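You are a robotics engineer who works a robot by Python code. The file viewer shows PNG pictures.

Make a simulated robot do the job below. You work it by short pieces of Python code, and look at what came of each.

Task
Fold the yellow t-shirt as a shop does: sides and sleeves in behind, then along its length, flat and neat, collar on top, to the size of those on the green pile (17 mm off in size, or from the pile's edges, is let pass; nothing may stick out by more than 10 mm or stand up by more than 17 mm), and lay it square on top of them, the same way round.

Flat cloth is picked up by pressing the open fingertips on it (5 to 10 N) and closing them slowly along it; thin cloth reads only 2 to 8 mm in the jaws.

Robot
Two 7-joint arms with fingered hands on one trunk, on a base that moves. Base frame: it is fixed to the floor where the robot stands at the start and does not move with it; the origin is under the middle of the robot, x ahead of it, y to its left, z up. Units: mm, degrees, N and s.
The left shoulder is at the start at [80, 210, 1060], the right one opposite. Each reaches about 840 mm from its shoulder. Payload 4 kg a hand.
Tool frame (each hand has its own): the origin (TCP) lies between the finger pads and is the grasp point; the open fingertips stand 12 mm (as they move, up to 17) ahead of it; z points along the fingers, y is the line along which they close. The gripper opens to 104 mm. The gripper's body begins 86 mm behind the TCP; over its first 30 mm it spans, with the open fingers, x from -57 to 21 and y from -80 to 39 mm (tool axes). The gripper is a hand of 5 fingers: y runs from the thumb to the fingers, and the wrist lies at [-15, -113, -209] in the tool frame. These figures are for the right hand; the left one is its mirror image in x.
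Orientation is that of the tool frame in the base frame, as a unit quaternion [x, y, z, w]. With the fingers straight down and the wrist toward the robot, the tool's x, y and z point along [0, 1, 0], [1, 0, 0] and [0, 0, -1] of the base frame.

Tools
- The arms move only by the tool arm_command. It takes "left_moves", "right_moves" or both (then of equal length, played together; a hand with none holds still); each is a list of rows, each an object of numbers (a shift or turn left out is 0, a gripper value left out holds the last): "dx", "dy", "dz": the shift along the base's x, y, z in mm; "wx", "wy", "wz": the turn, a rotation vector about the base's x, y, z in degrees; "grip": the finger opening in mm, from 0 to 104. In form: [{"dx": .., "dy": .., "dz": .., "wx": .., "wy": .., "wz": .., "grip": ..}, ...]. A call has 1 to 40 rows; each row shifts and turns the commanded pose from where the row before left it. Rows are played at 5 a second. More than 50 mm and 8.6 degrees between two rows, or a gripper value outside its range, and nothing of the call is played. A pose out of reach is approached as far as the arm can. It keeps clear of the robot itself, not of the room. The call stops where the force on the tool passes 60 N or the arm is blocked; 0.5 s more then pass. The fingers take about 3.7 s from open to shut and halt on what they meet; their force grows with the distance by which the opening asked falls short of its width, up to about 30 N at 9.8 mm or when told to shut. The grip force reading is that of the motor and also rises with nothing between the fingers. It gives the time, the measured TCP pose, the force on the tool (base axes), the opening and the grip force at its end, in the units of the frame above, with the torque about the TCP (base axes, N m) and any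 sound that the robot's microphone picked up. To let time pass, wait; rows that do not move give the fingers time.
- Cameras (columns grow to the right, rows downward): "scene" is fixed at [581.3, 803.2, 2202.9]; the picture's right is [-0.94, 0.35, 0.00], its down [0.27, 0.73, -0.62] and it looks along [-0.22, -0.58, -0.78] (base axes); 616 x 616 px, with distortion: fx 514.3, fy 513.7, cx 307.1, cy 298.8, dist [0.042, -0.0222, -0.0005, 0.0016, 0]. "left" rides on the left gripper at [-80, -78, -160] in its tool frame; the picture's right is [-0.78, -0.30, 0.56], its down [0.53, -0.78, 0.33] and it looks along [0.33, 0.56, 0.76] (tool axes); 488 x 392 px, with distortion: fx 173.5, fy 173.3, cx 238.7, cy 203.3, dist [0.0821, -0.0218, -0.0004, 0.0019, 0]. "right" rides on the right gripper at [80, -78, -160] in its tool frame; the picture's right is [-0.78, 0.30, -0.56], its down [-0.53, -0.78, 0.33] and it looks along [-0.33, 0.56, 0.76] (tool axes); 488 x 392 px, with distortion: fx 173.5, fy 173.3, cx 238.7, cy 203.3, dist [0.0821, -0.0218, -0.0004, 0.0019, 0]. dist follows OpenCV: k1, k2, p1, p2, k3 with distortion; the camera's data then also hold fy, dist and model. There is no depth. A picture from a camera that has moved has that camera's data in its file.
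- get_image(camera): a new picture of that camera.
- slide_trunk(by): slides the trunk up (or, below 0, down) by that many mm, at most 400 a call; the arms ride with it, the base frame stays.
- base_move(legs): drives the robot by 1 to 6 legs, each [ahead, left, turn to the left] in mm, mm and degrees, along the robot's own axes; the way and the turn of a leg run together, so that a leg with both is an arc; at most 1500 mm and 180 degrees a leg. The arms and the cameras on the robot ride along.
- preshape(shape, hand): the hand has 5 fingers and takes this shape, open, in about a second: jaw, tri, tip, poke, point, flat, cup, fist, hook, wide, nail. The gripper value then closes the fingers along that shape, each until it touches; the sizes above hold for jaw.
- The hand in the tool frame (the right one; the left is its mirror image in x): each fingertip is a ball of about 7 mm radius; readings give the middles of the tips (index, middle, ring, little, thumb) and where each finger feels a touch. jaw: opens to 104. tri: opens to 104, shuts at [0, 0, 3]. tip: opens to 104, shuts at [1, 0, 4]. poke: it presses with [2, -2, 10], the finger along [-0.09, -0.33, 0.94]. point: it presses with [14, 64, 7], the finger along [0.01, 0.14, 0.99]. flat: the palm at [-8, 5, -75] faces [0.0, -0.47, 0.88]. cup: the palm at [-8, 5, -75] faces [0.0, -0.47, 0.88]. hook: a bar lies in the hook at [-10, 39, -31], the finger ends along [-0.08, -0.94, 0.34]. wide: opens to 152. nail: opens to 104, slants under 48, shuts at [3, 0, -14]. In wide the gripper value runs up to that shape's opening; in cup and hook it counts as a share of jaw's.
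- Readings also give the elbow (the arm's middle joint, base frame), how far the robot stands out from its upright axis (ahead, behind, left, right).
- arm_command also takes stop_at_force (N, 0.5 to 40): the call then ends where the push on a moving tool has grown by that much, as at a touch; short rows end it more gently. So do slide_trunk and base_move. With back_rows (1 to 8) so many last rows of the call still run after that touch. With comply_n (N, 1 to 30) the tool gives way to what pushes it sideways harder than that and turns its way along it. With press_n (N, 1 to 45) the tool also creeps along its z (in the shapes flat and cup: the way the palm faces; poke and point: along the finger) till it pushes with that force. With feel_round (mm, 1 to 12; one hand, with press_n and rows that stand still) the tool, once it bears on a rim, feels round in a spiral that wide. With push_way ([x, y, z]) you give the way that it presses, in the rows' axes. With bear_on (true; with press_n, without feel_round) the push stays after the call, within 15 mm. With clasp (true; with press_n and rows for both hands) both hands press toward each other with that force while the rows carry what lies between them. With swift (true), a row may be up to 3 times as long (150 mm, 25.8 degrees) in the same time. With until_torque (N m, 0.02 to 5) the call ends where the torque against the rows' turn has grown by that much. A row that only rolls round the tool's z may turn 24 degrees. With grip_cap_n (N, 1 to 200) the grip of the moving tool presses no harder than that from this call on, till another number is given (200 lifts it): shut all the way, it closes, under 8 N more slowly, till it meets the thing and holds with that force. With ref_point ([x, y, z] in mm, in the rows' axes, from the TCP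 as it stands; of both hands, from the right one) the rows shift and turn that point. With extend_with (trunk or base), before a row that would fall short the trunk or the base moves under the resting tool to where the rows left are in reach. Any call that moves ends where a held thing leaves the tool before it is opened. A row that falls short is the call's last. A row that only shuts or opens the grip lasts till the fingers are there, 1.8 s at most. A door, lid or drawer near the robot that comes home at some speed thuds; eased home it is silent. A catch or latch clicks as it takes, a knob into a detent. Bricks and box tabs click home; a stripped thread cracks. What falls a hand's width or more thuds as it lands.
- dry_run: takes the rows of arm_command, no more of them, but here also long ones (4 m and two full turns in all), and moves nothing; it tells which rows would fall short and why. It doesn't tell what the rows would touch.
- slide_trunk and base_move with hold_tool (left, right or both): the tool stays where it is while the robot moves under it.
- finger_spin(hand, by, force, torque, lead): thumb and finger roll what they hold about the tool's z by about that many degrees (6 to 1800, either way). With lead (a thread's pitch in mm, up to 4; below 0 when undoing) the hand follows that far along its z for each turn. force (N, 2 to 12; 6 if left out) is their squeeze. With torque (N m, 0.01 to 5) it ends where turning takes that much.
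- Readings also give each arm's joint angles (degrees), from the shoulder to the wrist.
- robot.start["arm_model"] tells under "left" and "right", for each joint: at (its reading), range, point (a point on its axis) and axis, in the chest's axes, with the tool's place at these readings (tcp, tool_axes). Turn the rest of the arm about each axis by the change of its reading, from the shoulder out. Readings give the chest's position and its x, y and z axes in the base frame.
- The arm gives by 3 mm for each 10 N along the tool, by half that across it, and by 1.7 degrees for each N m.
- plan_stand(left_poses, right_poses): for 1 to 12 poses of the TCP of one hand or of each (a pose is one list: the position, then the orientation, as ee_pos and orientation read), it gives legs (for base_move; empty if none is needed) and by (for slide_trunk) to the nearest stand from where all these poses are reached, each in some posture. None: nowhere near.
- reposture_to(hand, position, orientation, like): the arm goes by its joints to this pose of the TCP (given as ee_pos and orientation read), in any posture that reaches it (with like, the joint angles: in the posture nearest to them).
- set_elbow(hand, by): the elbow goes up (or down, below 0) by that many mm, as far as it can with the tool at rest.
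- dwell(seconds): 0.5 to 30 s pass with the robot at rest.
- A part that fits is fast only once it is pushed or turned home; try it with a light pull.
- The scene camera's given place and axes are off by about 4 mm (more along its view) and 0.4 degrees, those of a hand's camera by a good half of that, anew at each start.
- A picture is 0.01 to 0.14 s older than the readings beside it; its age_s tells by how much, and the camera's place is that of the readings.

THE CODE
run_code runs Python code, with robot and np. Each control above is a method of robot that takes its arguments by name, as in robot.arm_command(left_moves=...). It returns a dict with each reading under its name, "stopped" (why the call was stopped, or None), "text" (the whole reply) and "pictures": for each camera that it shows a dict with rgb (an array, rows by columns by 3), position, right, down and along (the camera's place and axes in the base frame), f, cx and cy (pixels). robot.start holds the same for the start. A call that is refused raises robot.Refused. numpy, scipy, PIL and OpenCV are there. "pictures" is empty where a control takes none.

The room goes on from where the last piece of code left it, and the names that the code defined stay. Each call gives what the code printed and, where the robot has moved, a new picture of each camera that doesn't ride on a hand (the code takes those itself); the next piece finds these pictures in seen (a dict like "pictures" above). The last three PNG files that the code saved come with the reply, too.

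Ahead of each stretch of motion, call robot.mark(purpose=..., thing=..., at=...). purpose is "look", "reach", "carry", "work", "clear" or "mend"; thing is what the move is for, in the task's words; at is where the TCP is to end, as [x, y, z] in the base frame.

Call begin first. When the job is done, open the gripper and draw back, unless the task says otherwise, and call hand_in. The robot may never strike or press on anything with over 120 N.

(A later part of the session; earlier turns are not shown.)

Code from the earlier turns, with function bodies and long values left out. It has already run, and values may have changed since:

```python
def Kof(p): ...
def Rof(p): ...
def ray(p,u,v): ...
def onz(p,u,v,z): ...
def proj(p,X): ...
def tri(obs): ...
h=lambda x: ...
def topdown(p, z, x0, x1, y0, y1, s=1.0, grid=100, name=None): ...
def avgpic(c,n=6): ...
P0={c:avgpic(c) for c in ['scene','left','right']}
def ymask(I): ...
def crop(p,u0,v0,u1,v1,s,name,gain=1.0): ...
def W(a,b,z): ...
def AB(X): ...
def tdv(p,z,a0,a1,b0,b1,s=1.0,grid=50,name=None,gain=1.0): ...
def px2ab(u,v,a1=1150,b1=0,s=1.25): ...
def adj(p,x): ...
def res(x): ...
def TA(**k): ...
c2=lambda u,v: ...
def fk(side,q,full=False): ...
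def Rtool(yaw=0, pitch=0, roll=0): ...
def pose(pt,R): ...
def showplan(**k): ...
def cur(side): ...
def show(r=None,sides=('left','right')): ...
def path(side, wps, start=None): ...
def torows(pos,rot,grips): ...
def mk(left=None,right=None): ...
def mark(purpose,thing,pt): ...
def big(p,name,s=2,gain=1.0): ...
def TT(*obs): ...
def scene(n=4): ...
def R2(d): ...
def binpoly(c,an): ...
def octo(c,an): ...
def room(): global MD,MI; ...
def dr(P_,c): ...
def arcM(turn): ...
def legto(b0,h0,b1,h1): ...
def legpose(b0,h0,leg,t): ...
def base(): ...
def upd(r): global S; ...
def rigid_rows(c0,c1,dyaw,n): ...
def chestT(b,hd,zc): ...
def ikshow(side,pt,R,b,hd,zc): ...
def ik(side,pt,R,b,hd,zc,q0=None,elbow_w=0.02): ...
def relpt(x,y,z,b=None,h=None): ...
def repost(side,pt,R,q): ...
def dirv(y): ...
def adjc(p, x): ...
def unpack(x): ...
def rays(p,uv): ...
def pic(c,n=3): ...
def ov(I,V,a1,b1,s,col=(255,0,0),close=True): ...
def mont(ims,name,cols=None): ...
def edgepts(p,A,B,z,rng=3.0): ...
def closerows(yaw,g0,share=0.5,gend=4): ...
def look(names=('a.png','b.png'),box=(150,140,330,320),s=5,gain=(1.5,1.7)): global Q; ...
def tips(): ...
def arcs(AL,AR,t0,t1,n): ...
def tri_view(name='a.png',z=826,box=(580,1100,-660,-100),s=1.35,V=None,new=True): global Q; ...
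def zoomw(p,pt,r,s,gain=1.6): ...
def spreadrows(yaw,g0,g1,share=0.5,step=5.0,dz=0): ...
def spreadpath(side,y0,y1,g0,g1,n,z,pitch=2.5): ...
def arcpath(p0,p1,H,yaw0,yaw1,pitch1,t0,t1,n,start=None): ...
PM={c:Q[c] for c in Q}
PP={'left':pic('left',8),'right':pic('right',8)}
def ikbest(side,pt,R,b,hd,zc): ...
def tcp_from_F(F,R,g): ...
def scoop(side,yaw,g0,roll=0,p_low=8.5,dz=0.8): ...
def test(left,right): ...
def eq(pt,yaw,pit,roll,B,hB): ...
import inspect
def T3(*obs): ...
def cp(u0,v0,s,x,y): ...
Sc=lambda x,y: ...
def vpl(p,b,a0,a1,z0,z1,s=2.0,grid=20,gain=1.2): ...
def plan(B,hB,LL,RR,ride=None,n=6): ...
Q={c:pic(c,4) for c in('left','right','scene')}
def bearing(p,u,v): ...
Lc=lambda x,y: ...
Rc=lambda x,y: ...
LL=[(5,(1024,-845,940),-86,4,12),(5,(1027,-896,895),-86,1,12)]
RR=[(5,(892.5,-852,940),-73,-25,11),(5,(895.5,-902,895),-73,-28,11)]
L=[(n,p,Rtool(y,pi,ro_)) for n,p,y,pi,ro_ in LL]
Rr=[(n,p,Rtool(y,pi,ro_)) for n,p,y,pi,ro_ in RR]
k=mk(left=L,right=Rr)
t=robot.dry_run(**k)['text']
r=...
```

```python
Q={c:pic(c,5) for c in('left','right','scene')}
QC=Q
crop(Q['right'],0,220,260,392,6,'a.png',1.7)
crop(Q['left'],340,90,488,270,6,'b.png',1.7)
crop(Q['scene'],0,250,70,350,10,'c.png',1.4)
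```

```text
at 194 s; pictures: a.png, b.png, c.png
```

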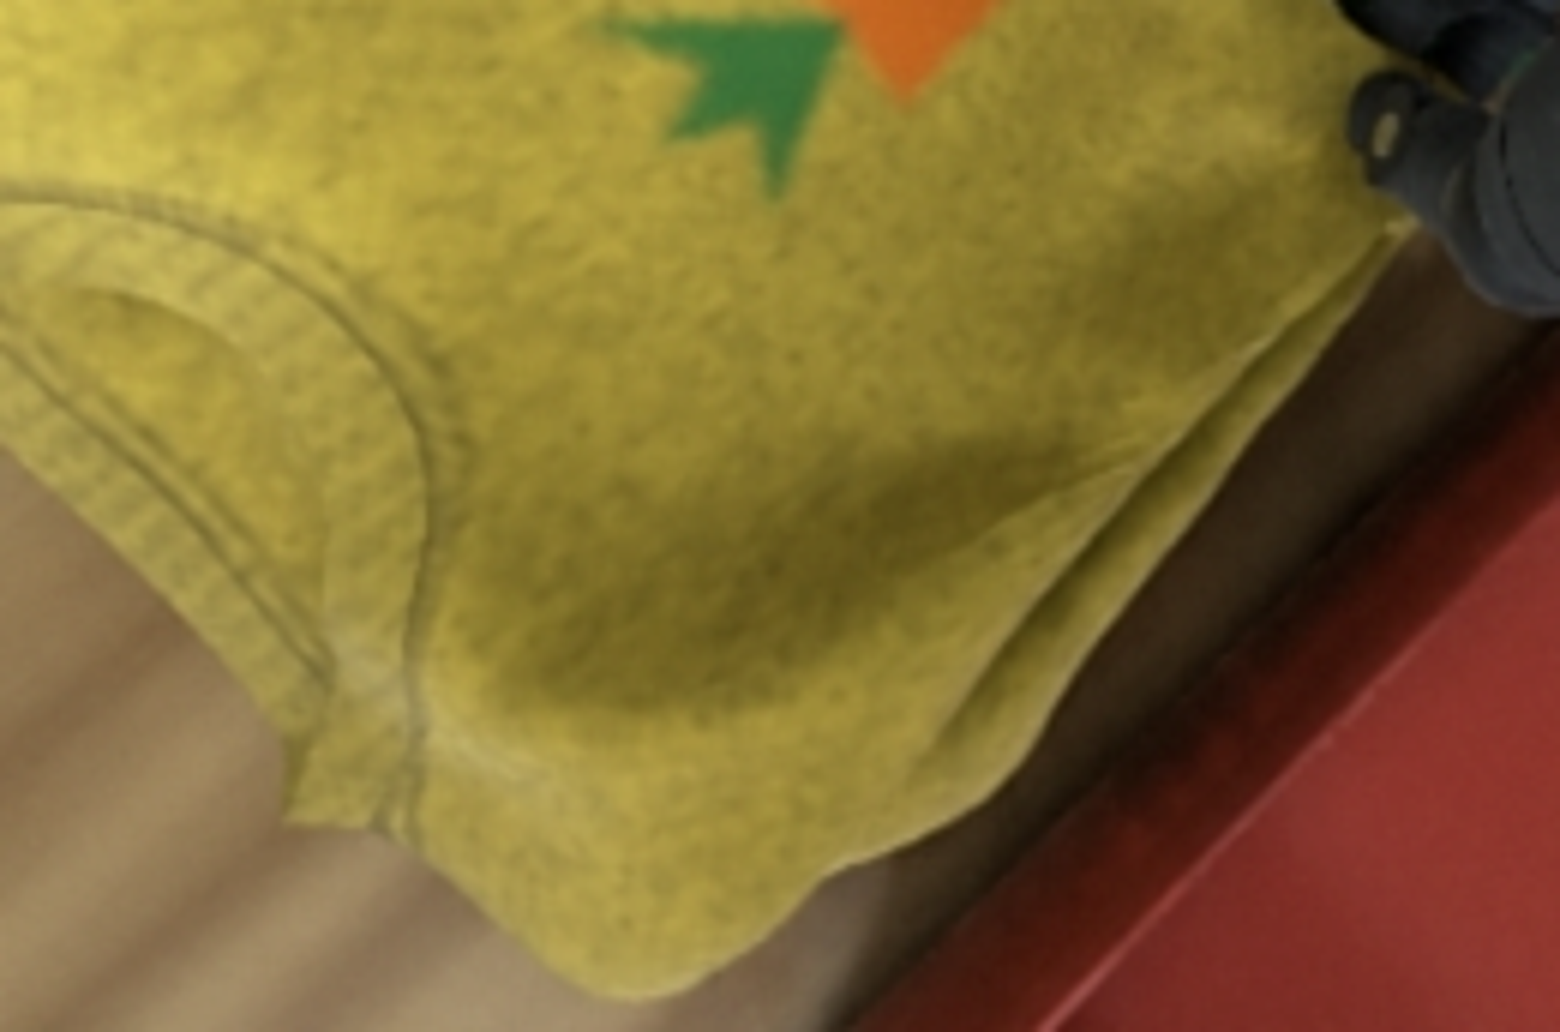

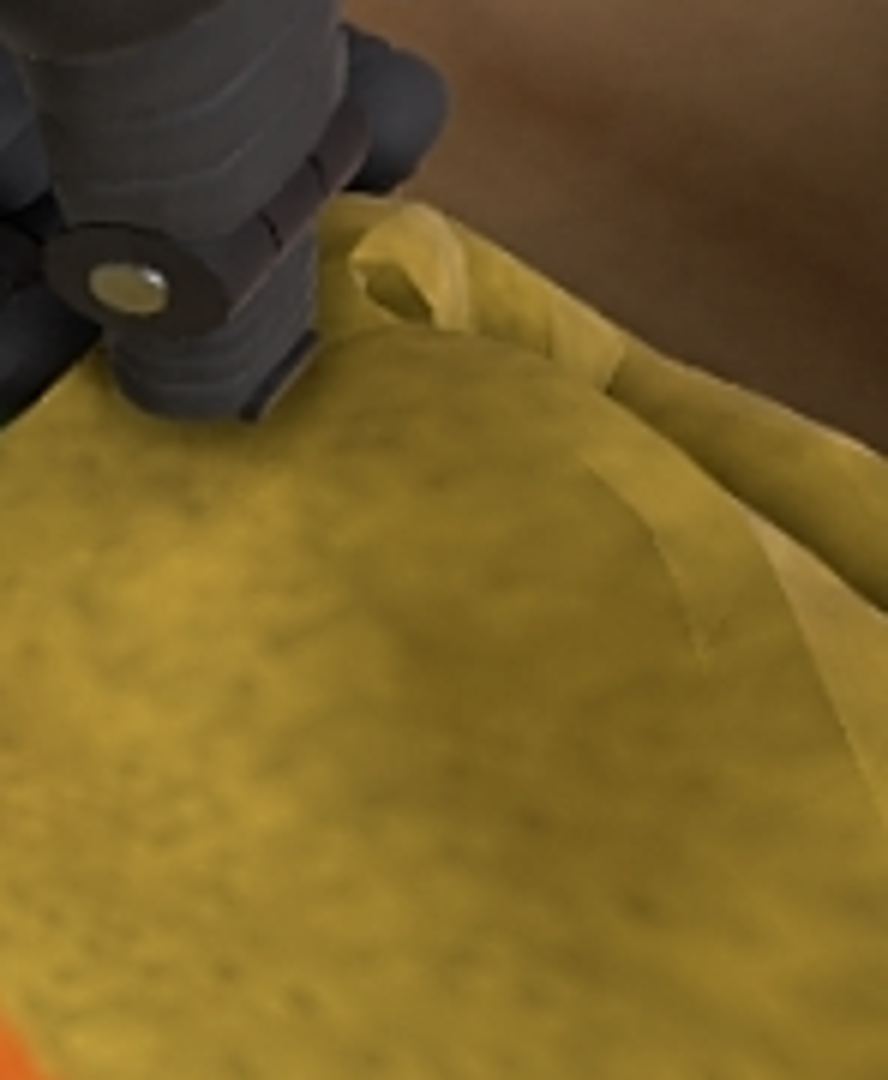

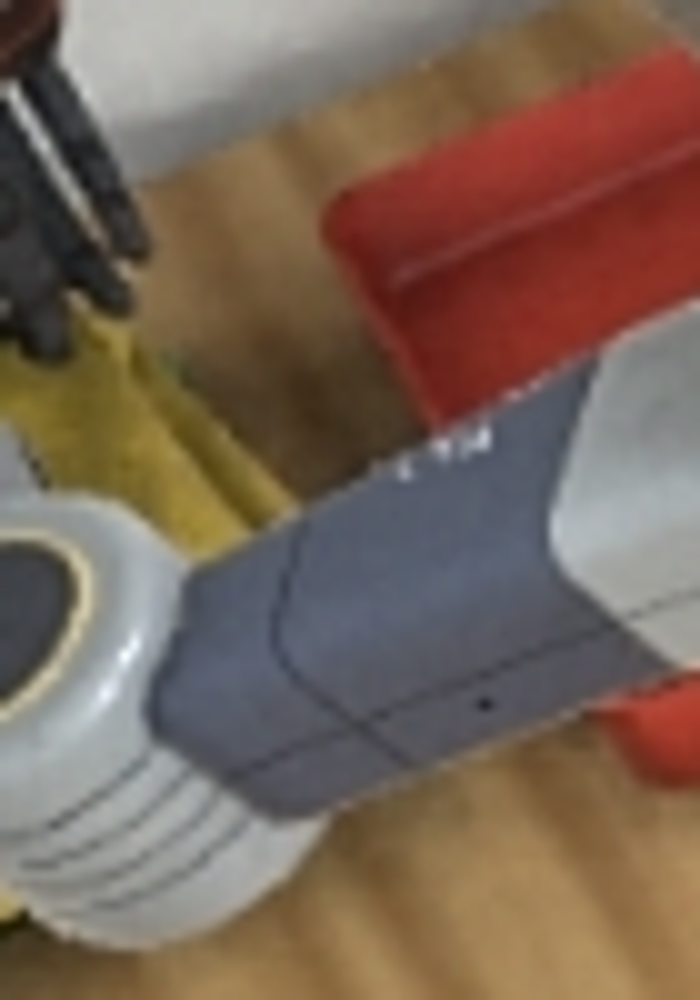

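```python
for n,v in list(globals().items()):
    if isinstance(v,dict) and any(isinstance(x,dict) and 'rgb' in x for x in v.values()):
        print(n,{c:np.round(AB(np.array(x['position']))).tolist() for c,x in v.items() if isinstance(x,dict) and 'rgb' in x})
    elif isinstance(v,dict) and 'rgb' in v: print(n,'pic',np.round(AB(np.array(v['position']))))
import os,glob
print(sorted(glob.glob('*.png')))
tdv(P0['scene'],826,500,1100,-700,0,1.6,name='a.png',gain=1.2)
```

```text
seen {'scene': [797.0, 590.0, 2203.0]}
P {'scene': [797.0, 590.0, 2203.0], 'left': [489.0, -90.0, 1268.0], 'right': [321.0, -360.0, 1294.0]}
P0 {'scene': [797.0, 590.0, 2203.0], 'left': [489.0, -90.0, 1268.0], 'right': [321.0, -360.0, 1294.0], 'sc': [794.0, 581.0, 2198.0]}
ps pic [ 794.  581. 2198.]
PS pic [ 794.  581. 2198.]
q pic [ 258. -342.  942.]
P1 {'left': [321.0, 11.0, 1240.0], 'right': [252.0, -338.0, 940.0]}
P2 {'left': [321.0, 12.0, 841.0], 'right': [251.0, -338.0, 541.0]}
ps1 pic [ 794.  581. 2198.]
Q {'left': [912.0, -829.0, 1032.0], 'right': [936.0, -900.0, 1083.0], 'scene': [797.0, 592.0, 2208.0]}
P3 {'left': [585.0, -251.0, 1121.0], 'right': [563.0, -363.0, 1120.0], 'sc': [794.0, 581.0, 2198.0]}
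PM {'left': [636.0, -308.0, 1129.0], 'right': [756.0, -447.0, 1125.0]}
PP {'left': [674.0, -428.0, 1000.0], 'right': [639.0, -570.0, 1148.0]}
QH {'left': [766.0, -329.0, 1215.0], 'right': [785.0, -389.0, 1253.0], 'scene': [797.0, 592.0, 2208.0]}
QH2 {'left': [869.0, -503.0, 1215.0], 'right': [887.0, -564.0, 1253.0], 'scene': [797.0, 592.0, 2208.0]}
QB {'left': [905.0, -703.0, 1121.0], 'right': [923.0, -774.0, 1180.0], 'scene': [797.0, 592.0, 2208.0]}
QC {'left': [912.0, -829.0, 1032.0], 'right': [936.0, -900.0, 1083.0], 'scene': [797.0, 592.0, 2208.0]}
['a.png', 'b.png', 'c.png', 'left0.png', 'right0.png', 'scene0.png', 'td_left.png', 'td_right.png', 'td_scene.png']
at 194 s; pictures: a.png
```

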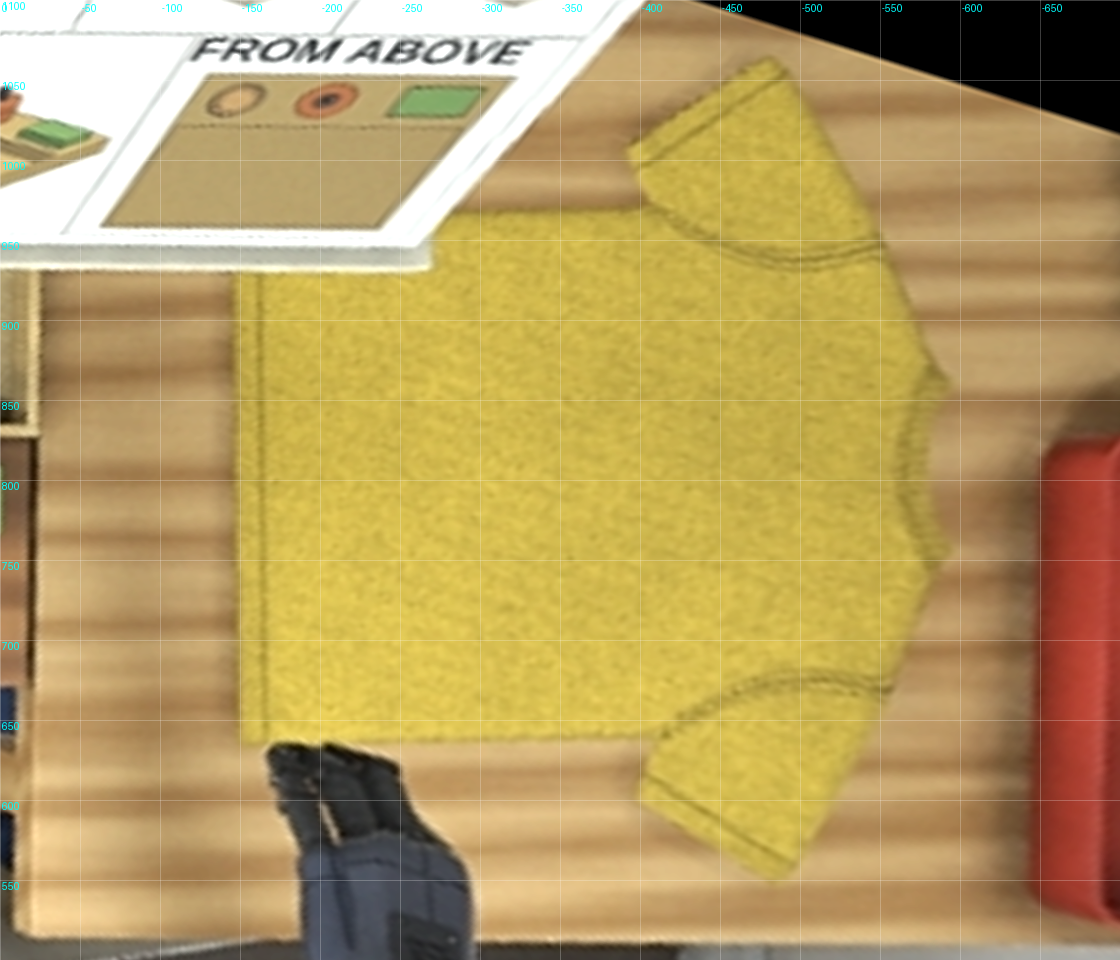

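```python
for n in ['AL','AR','CAL']:
    print(n,globals().get(n))
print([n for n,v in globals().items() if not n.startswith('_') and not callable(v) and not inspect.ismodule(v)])
```

```text
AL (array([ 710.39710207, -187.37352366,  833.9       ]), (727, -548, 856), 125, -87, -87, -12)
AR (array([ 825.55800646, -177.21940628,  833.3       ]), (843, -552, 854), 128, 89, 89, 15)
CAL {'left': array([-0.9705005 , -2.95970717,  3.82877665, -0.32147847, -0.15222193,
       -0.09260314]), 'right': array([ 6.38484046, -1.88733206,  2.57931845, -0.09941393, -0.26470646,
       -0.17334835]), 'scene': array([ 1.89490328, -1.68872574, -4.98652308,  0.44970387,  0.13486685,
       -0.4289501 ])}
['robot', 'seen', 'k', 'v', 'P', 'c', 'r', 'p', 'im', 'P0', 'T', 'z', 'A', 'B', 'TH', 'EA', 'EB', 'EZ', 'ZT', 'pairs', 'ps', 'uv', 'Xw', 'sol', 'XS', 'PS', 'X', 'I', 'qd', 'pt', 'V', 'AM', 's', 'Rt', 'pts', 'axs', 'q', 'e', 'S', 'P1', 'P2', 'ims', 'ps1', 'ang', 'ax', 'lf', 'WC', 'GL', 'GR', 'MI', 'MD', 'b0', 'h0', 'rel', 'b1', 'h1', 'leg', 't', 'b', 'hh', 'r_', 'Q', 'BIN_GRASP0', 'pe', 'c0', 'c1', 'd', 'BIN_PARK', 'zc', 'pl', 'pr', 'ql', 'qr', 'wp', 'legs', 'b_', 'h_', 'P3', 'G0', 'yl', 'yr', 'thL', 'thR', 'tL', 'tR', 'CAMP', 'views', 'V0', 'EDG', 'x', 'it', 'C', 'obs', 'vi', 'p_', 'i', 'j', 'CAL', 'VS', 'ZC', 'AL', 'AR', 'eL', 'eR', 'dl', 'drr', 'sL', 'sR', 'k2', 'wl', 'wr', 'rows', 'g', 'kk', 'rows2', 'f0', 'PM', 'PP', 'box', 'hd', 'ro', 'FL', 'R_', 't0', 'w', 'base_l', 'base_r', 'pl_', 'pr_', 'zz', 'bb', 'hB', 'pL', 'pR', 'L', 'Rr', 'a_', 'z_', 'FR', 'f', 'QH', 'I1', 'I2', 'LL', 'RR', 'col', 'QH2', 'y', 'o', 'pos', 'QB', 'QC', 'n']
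at 194 s; pictures: none, as the robot has not moved
```

```python
mont([tdv(PM['left'],830,600,1000,-660,-120,1.5,gain=1.3),tdv(PM['right'],830,600,1000,-660,-120,1.5,gain=1.4),tdv(PP['left'],830,600,1000,-660,-120,1.5,gain=1.3),tdv(PP['right'],830,600,1000,-660,-120,1.5,gain=1.4)],'a.png',2)
```

```text
at 194 s; pictures: a.png
```

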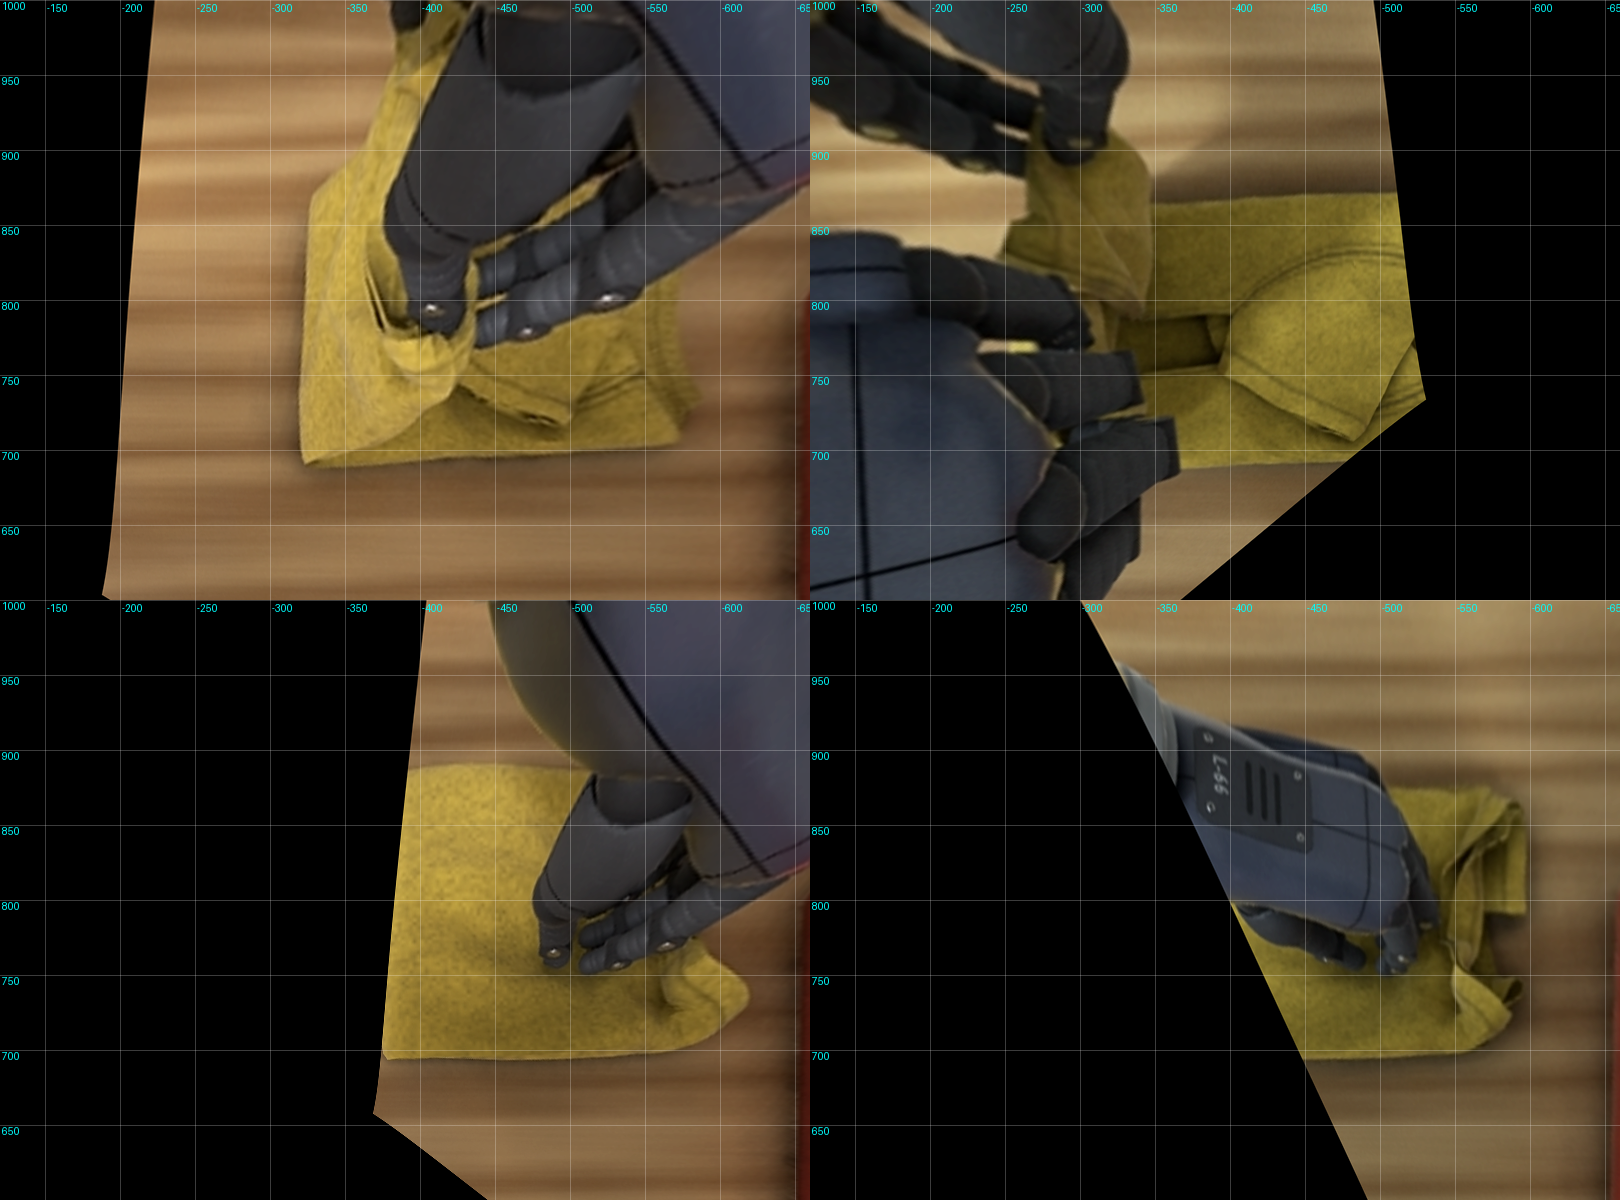

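```python
def seq(L,R_,B=None,hB=None):
    out=[]
    for W_ in (L,R_):
        out.append([(n,p,Rtool(y,pi,ro_)) if B is None else (n,*eq(p,y,pi,ro_,np.array(B,float),hB)) for n,p,y,pi,ro_ in W_])
    return out
LL=[(4,(1024,-850,950),-86,4,12),(4,(1019,-790,1025),-86,8,11),(3,(1012,-735,1078),-87,10,9),(4,(1002,-660,1088),-87,12,7),(3,(985,-603,1088),-87,13,5)]
RR=[(4,(892.5,-856,950),-73,-25,11),(4,(887.5,-795,1025),-73,-21,10),(3,(880.5,-739,1078),-74,-19,9),(4,(870.5,-663,1088),-74,-17,7),(3,(853.5,-606,1088),-74,-16,6)]
L1,R1=seq(LL,RR); test(L1,R1)
for B2,h2 in (((400,-350),0),((400,-370),0),((380,-340),0)):
    Lh=[];Rh=[]
    b0,h0=base()
    for u in (0.5,1):
        Bu=b0+(np.array(B2)-b0)*u; hu=h0+(h2-h0)*u
        l,r_=seq([(5,)+LL[-1][1:]],[(5,)+RR[-1][1:]],Bu,hu); Lh+=l;Rh+=r_
    l,r_=seq([(4,(925,-560,1035),-87,15,2),(4,(915,-470,950),-88,22,0),(4,(913,-385,850),-89,30,0)],[(4,(793.5,-563,1035),-74,-15,6),(4,(783.5,-473,950),-74,-10,6),(4,(781.5,-388,850),-74,0,6)],B2,h2)
    print(B2); test(L1+Lh+l,R1+Rh+r_)
```

```text
left_moves 18 max step 27.8 1.0
right_moves 18 max step 28.1 1.0
every row is in reach

(400, -350)
left_moves 40 max step 70.2 4.0
right_moves 40 max step 58.5 4.0
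left hand would fall short: row 21 (row 21: the arm would meet the other arm; short by 12.0 mm and 1.0 degrees; another posture of the arm reaches the last pose; with extend_with the robot looks for a place from which the rows are in reach)

(400, -370)
left_moves 40 max step 67.4 4.0
right_moves 40 max step 55.7 4.0
left hand would fall short: row 21 (row 21: the arm would meet the other arm; short by 12.0 mm and 1.0 degrees; another posture of the arm reaches the last pose; with extend_with the robot looks for a place from which the rows are in reach)

(380, -340)
left_moves 40 max step 72.5 4.0
right_moves 40 max step 60.7 4.0
left hand would fall short: row 21, 28 (row 21: the arm would meet the other arm; short by 24.0 mm and 1.0 degrees; another posture of the arm reaches the last pose; with extend_with the robot looks for a place from which the rows are in reach)
at 194 s; pictures: scene
```

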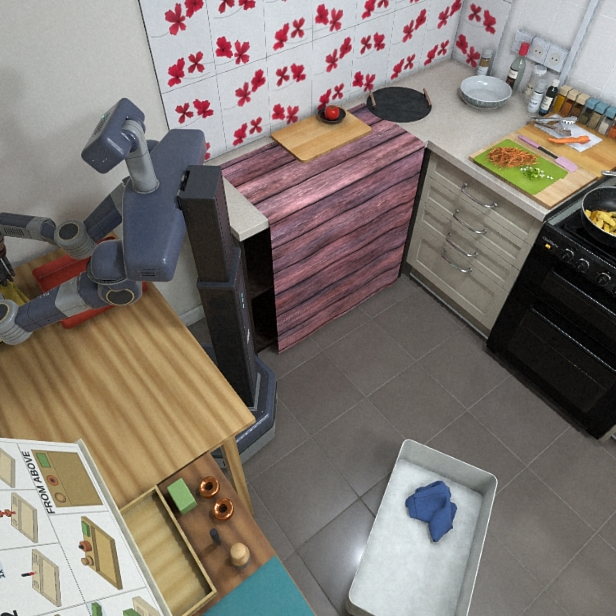

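```python
mark('mend','yellow t-shirt (side folds crept open)',(919,-605,1088))
r=robot.arm_command(**mk(left=L1,right=R1)); show(r,('left','right'))
r=robot.dwell(seconds=0.5); upd(r)
look(box=None); Q['scene']=pic('scene',3)
tdv(Q['right'],858,820,1100,-980,-660,2.6,grid=20,gain=1.6,name='c.png')
```

```text
left_moves 18 max step 27.8 1.0
right_moves 18 max step 28.1 1.0
stopped: None t 198.6
left tcp [ 985.1 -602.3 1088.4] z_ax [ 0.1  -0.22 -0.97] y_ax [ 0.03 -0.97  0.23] F [-0.8 -1.3 -1.7] open 6.8 gf 14.3 elbow [ 861. -184. 1170.] q [77.7, 84.9, -71.6, 101.3, 106.0, -61.7, -28.4]
right tcp [ 852.3 -605.2 1087.4] z_ax [ 0.02  0.29 -0.96] y_ax [ 0.3  -0.91 -0.27] F [-1.3 -0.   0.5] open 7.2 gf 14.0 elbow [ 550. -466. 1180.] q [-88.8, 87.4, 60.7, 70.7, -90.7, -99.1, 52.1]
base [ 441. -489.] -40.0 chest z 1203.3
at 200 s; pictures: scene, a.png, b.png, c.png
```

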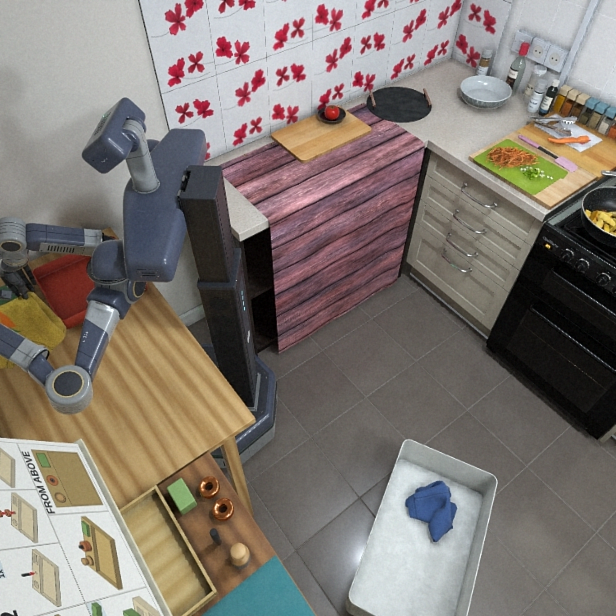

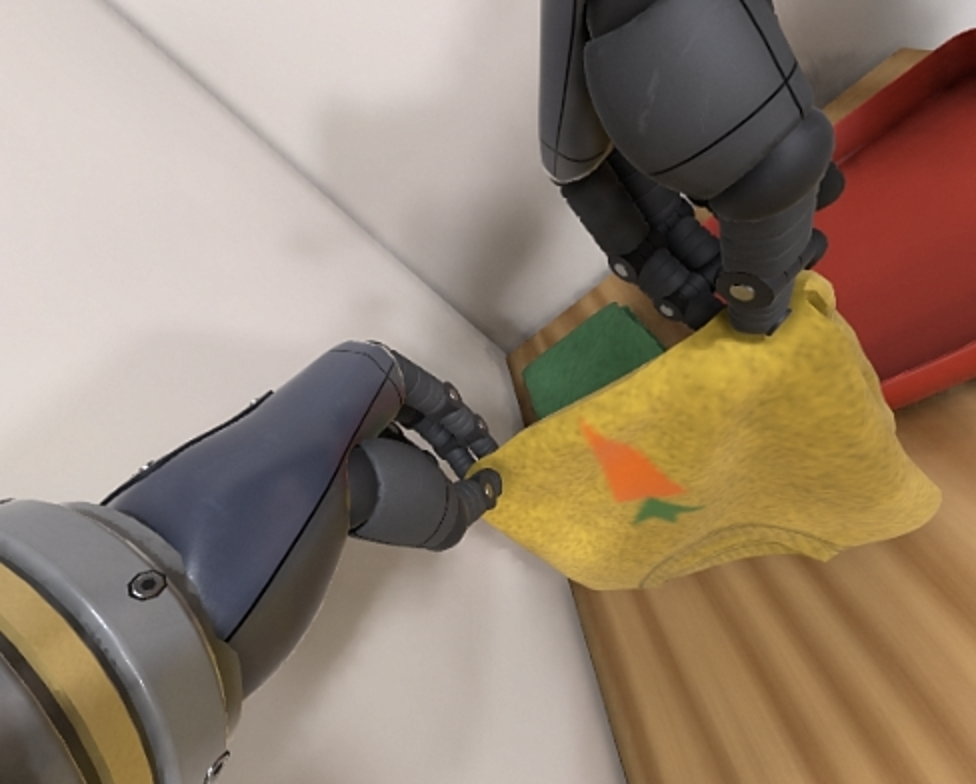

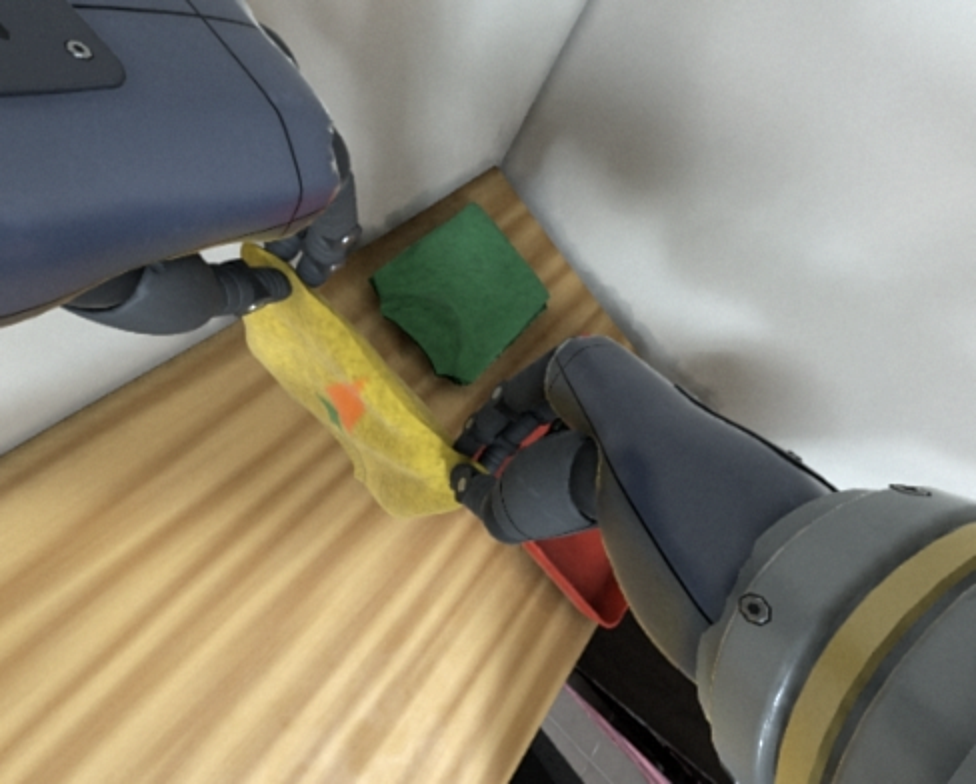

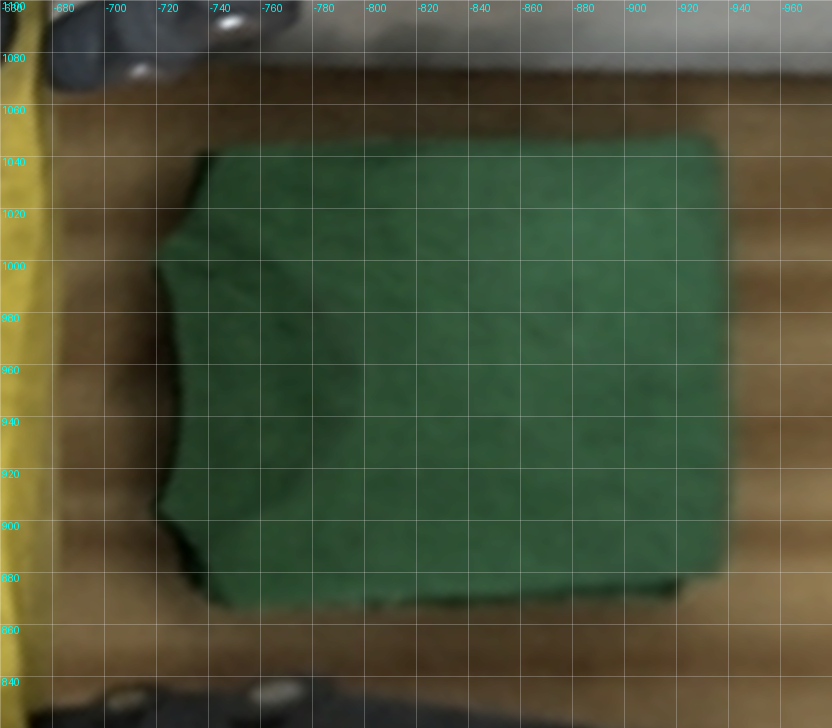

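```python
b0,h0=base(); leg=legto(b0,h0,(400,-352),0); print(leg,[np.round(legpose(b0,h0,leg,t)[0]) for t in (.25,.5,.75)])
mark('mend','yellow t-shirt (side folds crept open)',(919,-605,1088))
r=robot.base_move(legs=[leg],hold_tool='both'); show(r,('left','right')); 
print([l for l in r['text'].split('\n') if 'sound' in l or 'bump' in l or 'short' in l])
```

```text
[-87.0, 117.5, 40.0] [array([ 440., -453.]), array([ 433., -417.]), array([ 419., -383.])]
stopped: None t 201.9
left tcp [ 983.9 -603.  1089. ] z_ax [ 0.1  -0.22 -0.97] y_ax [ 0.04 -0.97  0.23] F [-0.4  0.2 -1. ] open 6.8 gf 13.4 elbow [ 874. -174. 1184.] q [64.1, 87.7, -73.7, 96.5, 104.1, -58.2, -24.9]
right tcp [ 852.  -605.8 1087.5] z_ax [ 0.02  0.29 -0.96] y_ax [ 0.29 -0.92 -0.27] F [-1.1 -1.9  0.8] open 7.2 gf 14.2 elbow [ 561. -442. 1180.] q [-85.5, 87.7, 61.9, 77.4, -93.7, -98.3, 47.8]
base [ 438. -470.] -34.3 chest z 1201.5
['cut short: leg 1']
at 202 s; pictures: scene
```

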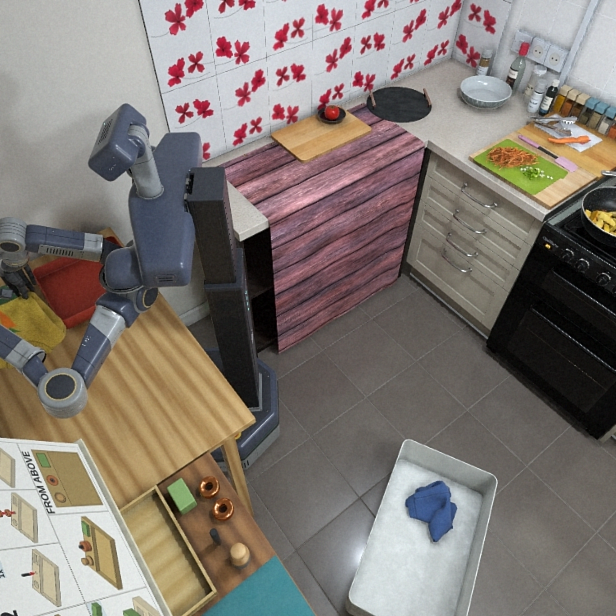

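```python
import re
def probe(ol,orr,d):
    pl,_=cur('left'); pr,_=cur('right')
    L=[(6,pl,Rtool(*ol))]+[(1,pl+np.array(d)*4*i,Rtool(*ol)) for i in range(1,16)]
    R_=[(6,pr,Rtool(*orr))]+[(1,pr,Rtool(*orr)) for i in range(1,16)]
    k={'left_moves':torows(*path('left',L)),'right_moves':torows(*path('right',R_))}
    t=robot.dry_run(**k)['text']
    m=re.search(r'\(row (\d+): ([^;]*)',t)
    return ((int(m.group(1))-6)*4,m.group(2)[:28]) if m else 'ok'
for ol,orr in (((-87,13,5),(-74,-16,6)),((-87,22,5),(-74,-16,6)),((-87,22,0),(-74,-20,6)),((-87,13,0),(-74,-25,10)),((-87,25,0),(-70,-25,8))):
    print(ol,orr,[probe(ol,orr,d) for d in ((0,-1,0),(0,1,0),(-1,0,0))])
```

```text
(-87, 13, 5) (-74, -16, 6) [(48, 'the arm would meet the other'), 'ok', 'ok']
(-87, 22, 5) (-74, -16, 6) ['ok', 'ok', 'ok']
(-87, 22, 0) (-74, -20, 6) [(44, 'the arm would meet the other'), 'ok', 'ok']
(-87, 13, 0) (-74, -25, 10) [(12, 'the arm would meet the other'), 'ok', 'ok']
(-87, 25, 0) (-70, -25, 8) [(40, 'the arm would meet the other'), 'ok', 'ok']
at 203 s; pictures: scene
```

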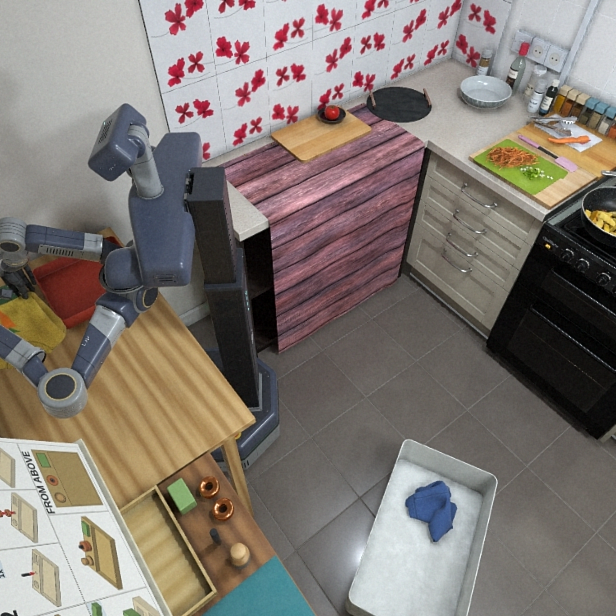

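```python
r=robot.set_elbow(hand='right',by=-120); show(r,('right',))
b0,h0=base(); leg=legto(b0,h0,(400,-352),0); print(leg)
r=robot.base_move(legs=[leg],hold_tool='both'); show(r,('left','right')); 
print([l for l in r['text'].split('\n') if 'sound' in l or 'bump' in l or 'short' in l])
```

```text
stopped: None t 203.9
right tcp [ 852.2 -606.3 1087.3] z_ax [ 0.02  0.29 -0.96] y_ax [ 0.29 -0.92 -0.27] F [-0.7 -1.6  0.3] open 7.2 gf 14.3 elbow [ 592. -486. 1113.] q [-76.0, 75.6, 41.3, 77.4, -74.0, -113.5, 49.5]
base [ 438. -470.] -34.3 chest z 1201.9
[-72.2, 102.9, 34.3]
stopped: None t 209.4
left tcp [ 982.2 -607.4 1089.1] z_ax [ 0.1  -0.22 -0.97] y_ax [ 0.03 -0.97  0.22] F [ 0.2  0.5 -1.9] open 6.8 gf 13.6 elbow [ 767. -235. 1214.] q [-21.5, 93.5, -72.1, 22.0, 108.5, -61.8, -52.2]
right tcp [ 849.9 -609.4 1087.4] z_ax [ 0.02  0.29 -0.96] y_ax [ 0.29 -0.92 -0.27] F [-0.1 -2.   0.6] open 7.2 gf 13.9 elbow [ 696. -374. 1111.] q [-37.9, 75.1, 48.5, 104.3, -83.2, -111.1, 16.8]
base [ 402. -351.] -0.4 chest z 1201.4
[]
at 209 s; pictures: scene
```

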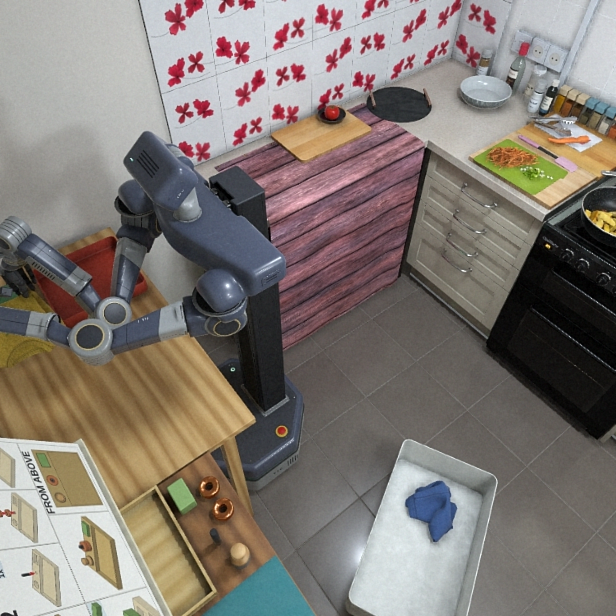

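```python
LL=[(5,(925,-555,1045),-87,15,2),(5,(914,-470,965),-88,22,0),(6,(913,-360,850),-89,33,0)]
RR=[(5,(793.5,-558,1045),-74,-15,6),(5,(782.5,-473,965),-74,-9,6),(6,(781.5,-363,850),-74,3,7)]
L1,R1=seq(LL,RR); k=mk(left=L1,right=R1); t=robot.dry_run(**k)['text']; print(t[:300])
if t.startswith('every row'):
    mark('mend','yellow t-shirt (side folds crept open)',(847,-361,850))
    r=robot.arm_command(**k); show(r,('left','right'))
    tri_view('a.png',z=835,box=(700,1020,-640,-280),s=2.2)
    big(Q['left'],'b.png',2,1.3); big(Q['right'],'c.png',2,1.4)
```

```text
left_moves 16 max step 28.0 1.8
right_moves 16 max step 28.0 2.0
every row is in reach
left fingertips at the last pose, as now bent (base frame): [[976.0, -79.0, 853.0], [991.0, -72.0, 852.0], [1006.0, -61.0, 853.0], [1018.0, -51.0, 864.0], [976.0, -62.0, 846.0]]
right fingertips at the last pose, as now bent (base frame): [[865.0, -113.0, 847.0], [850.0, -123.0
stopped: None t 214.5
left tcp [ 912.6 -358.3  850.1] z_ax [ 0.01 -0.55 -0.84] y_ax [ 0.01 -0.84  0.55] F [ 0.3 -1.4 -1.8] open 6.8 gf 13.6 elbow [655. -14. 992.] q [31.5, 47.0, -71.1, 59.7, 116.1, -63.5, -89.3]
right tcp [ 781.9 -361.8  849.9] z_ax [ 0.13 -0.01 -0.99] y_ax [ 0.27 -0.96  0.05] F [ 0.6 -1.2  0. ] open 5.0 gf 13.6 elbow [ 426. -347.  997.] q [-99.0, 48.0, 76.2, 86.2, -87.1, -93.5, 93.3]
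base [ 402. -351.] -0.4 chest z 1201.4
at 215 s; pictures: scene, a.png, b.png, c.png
```

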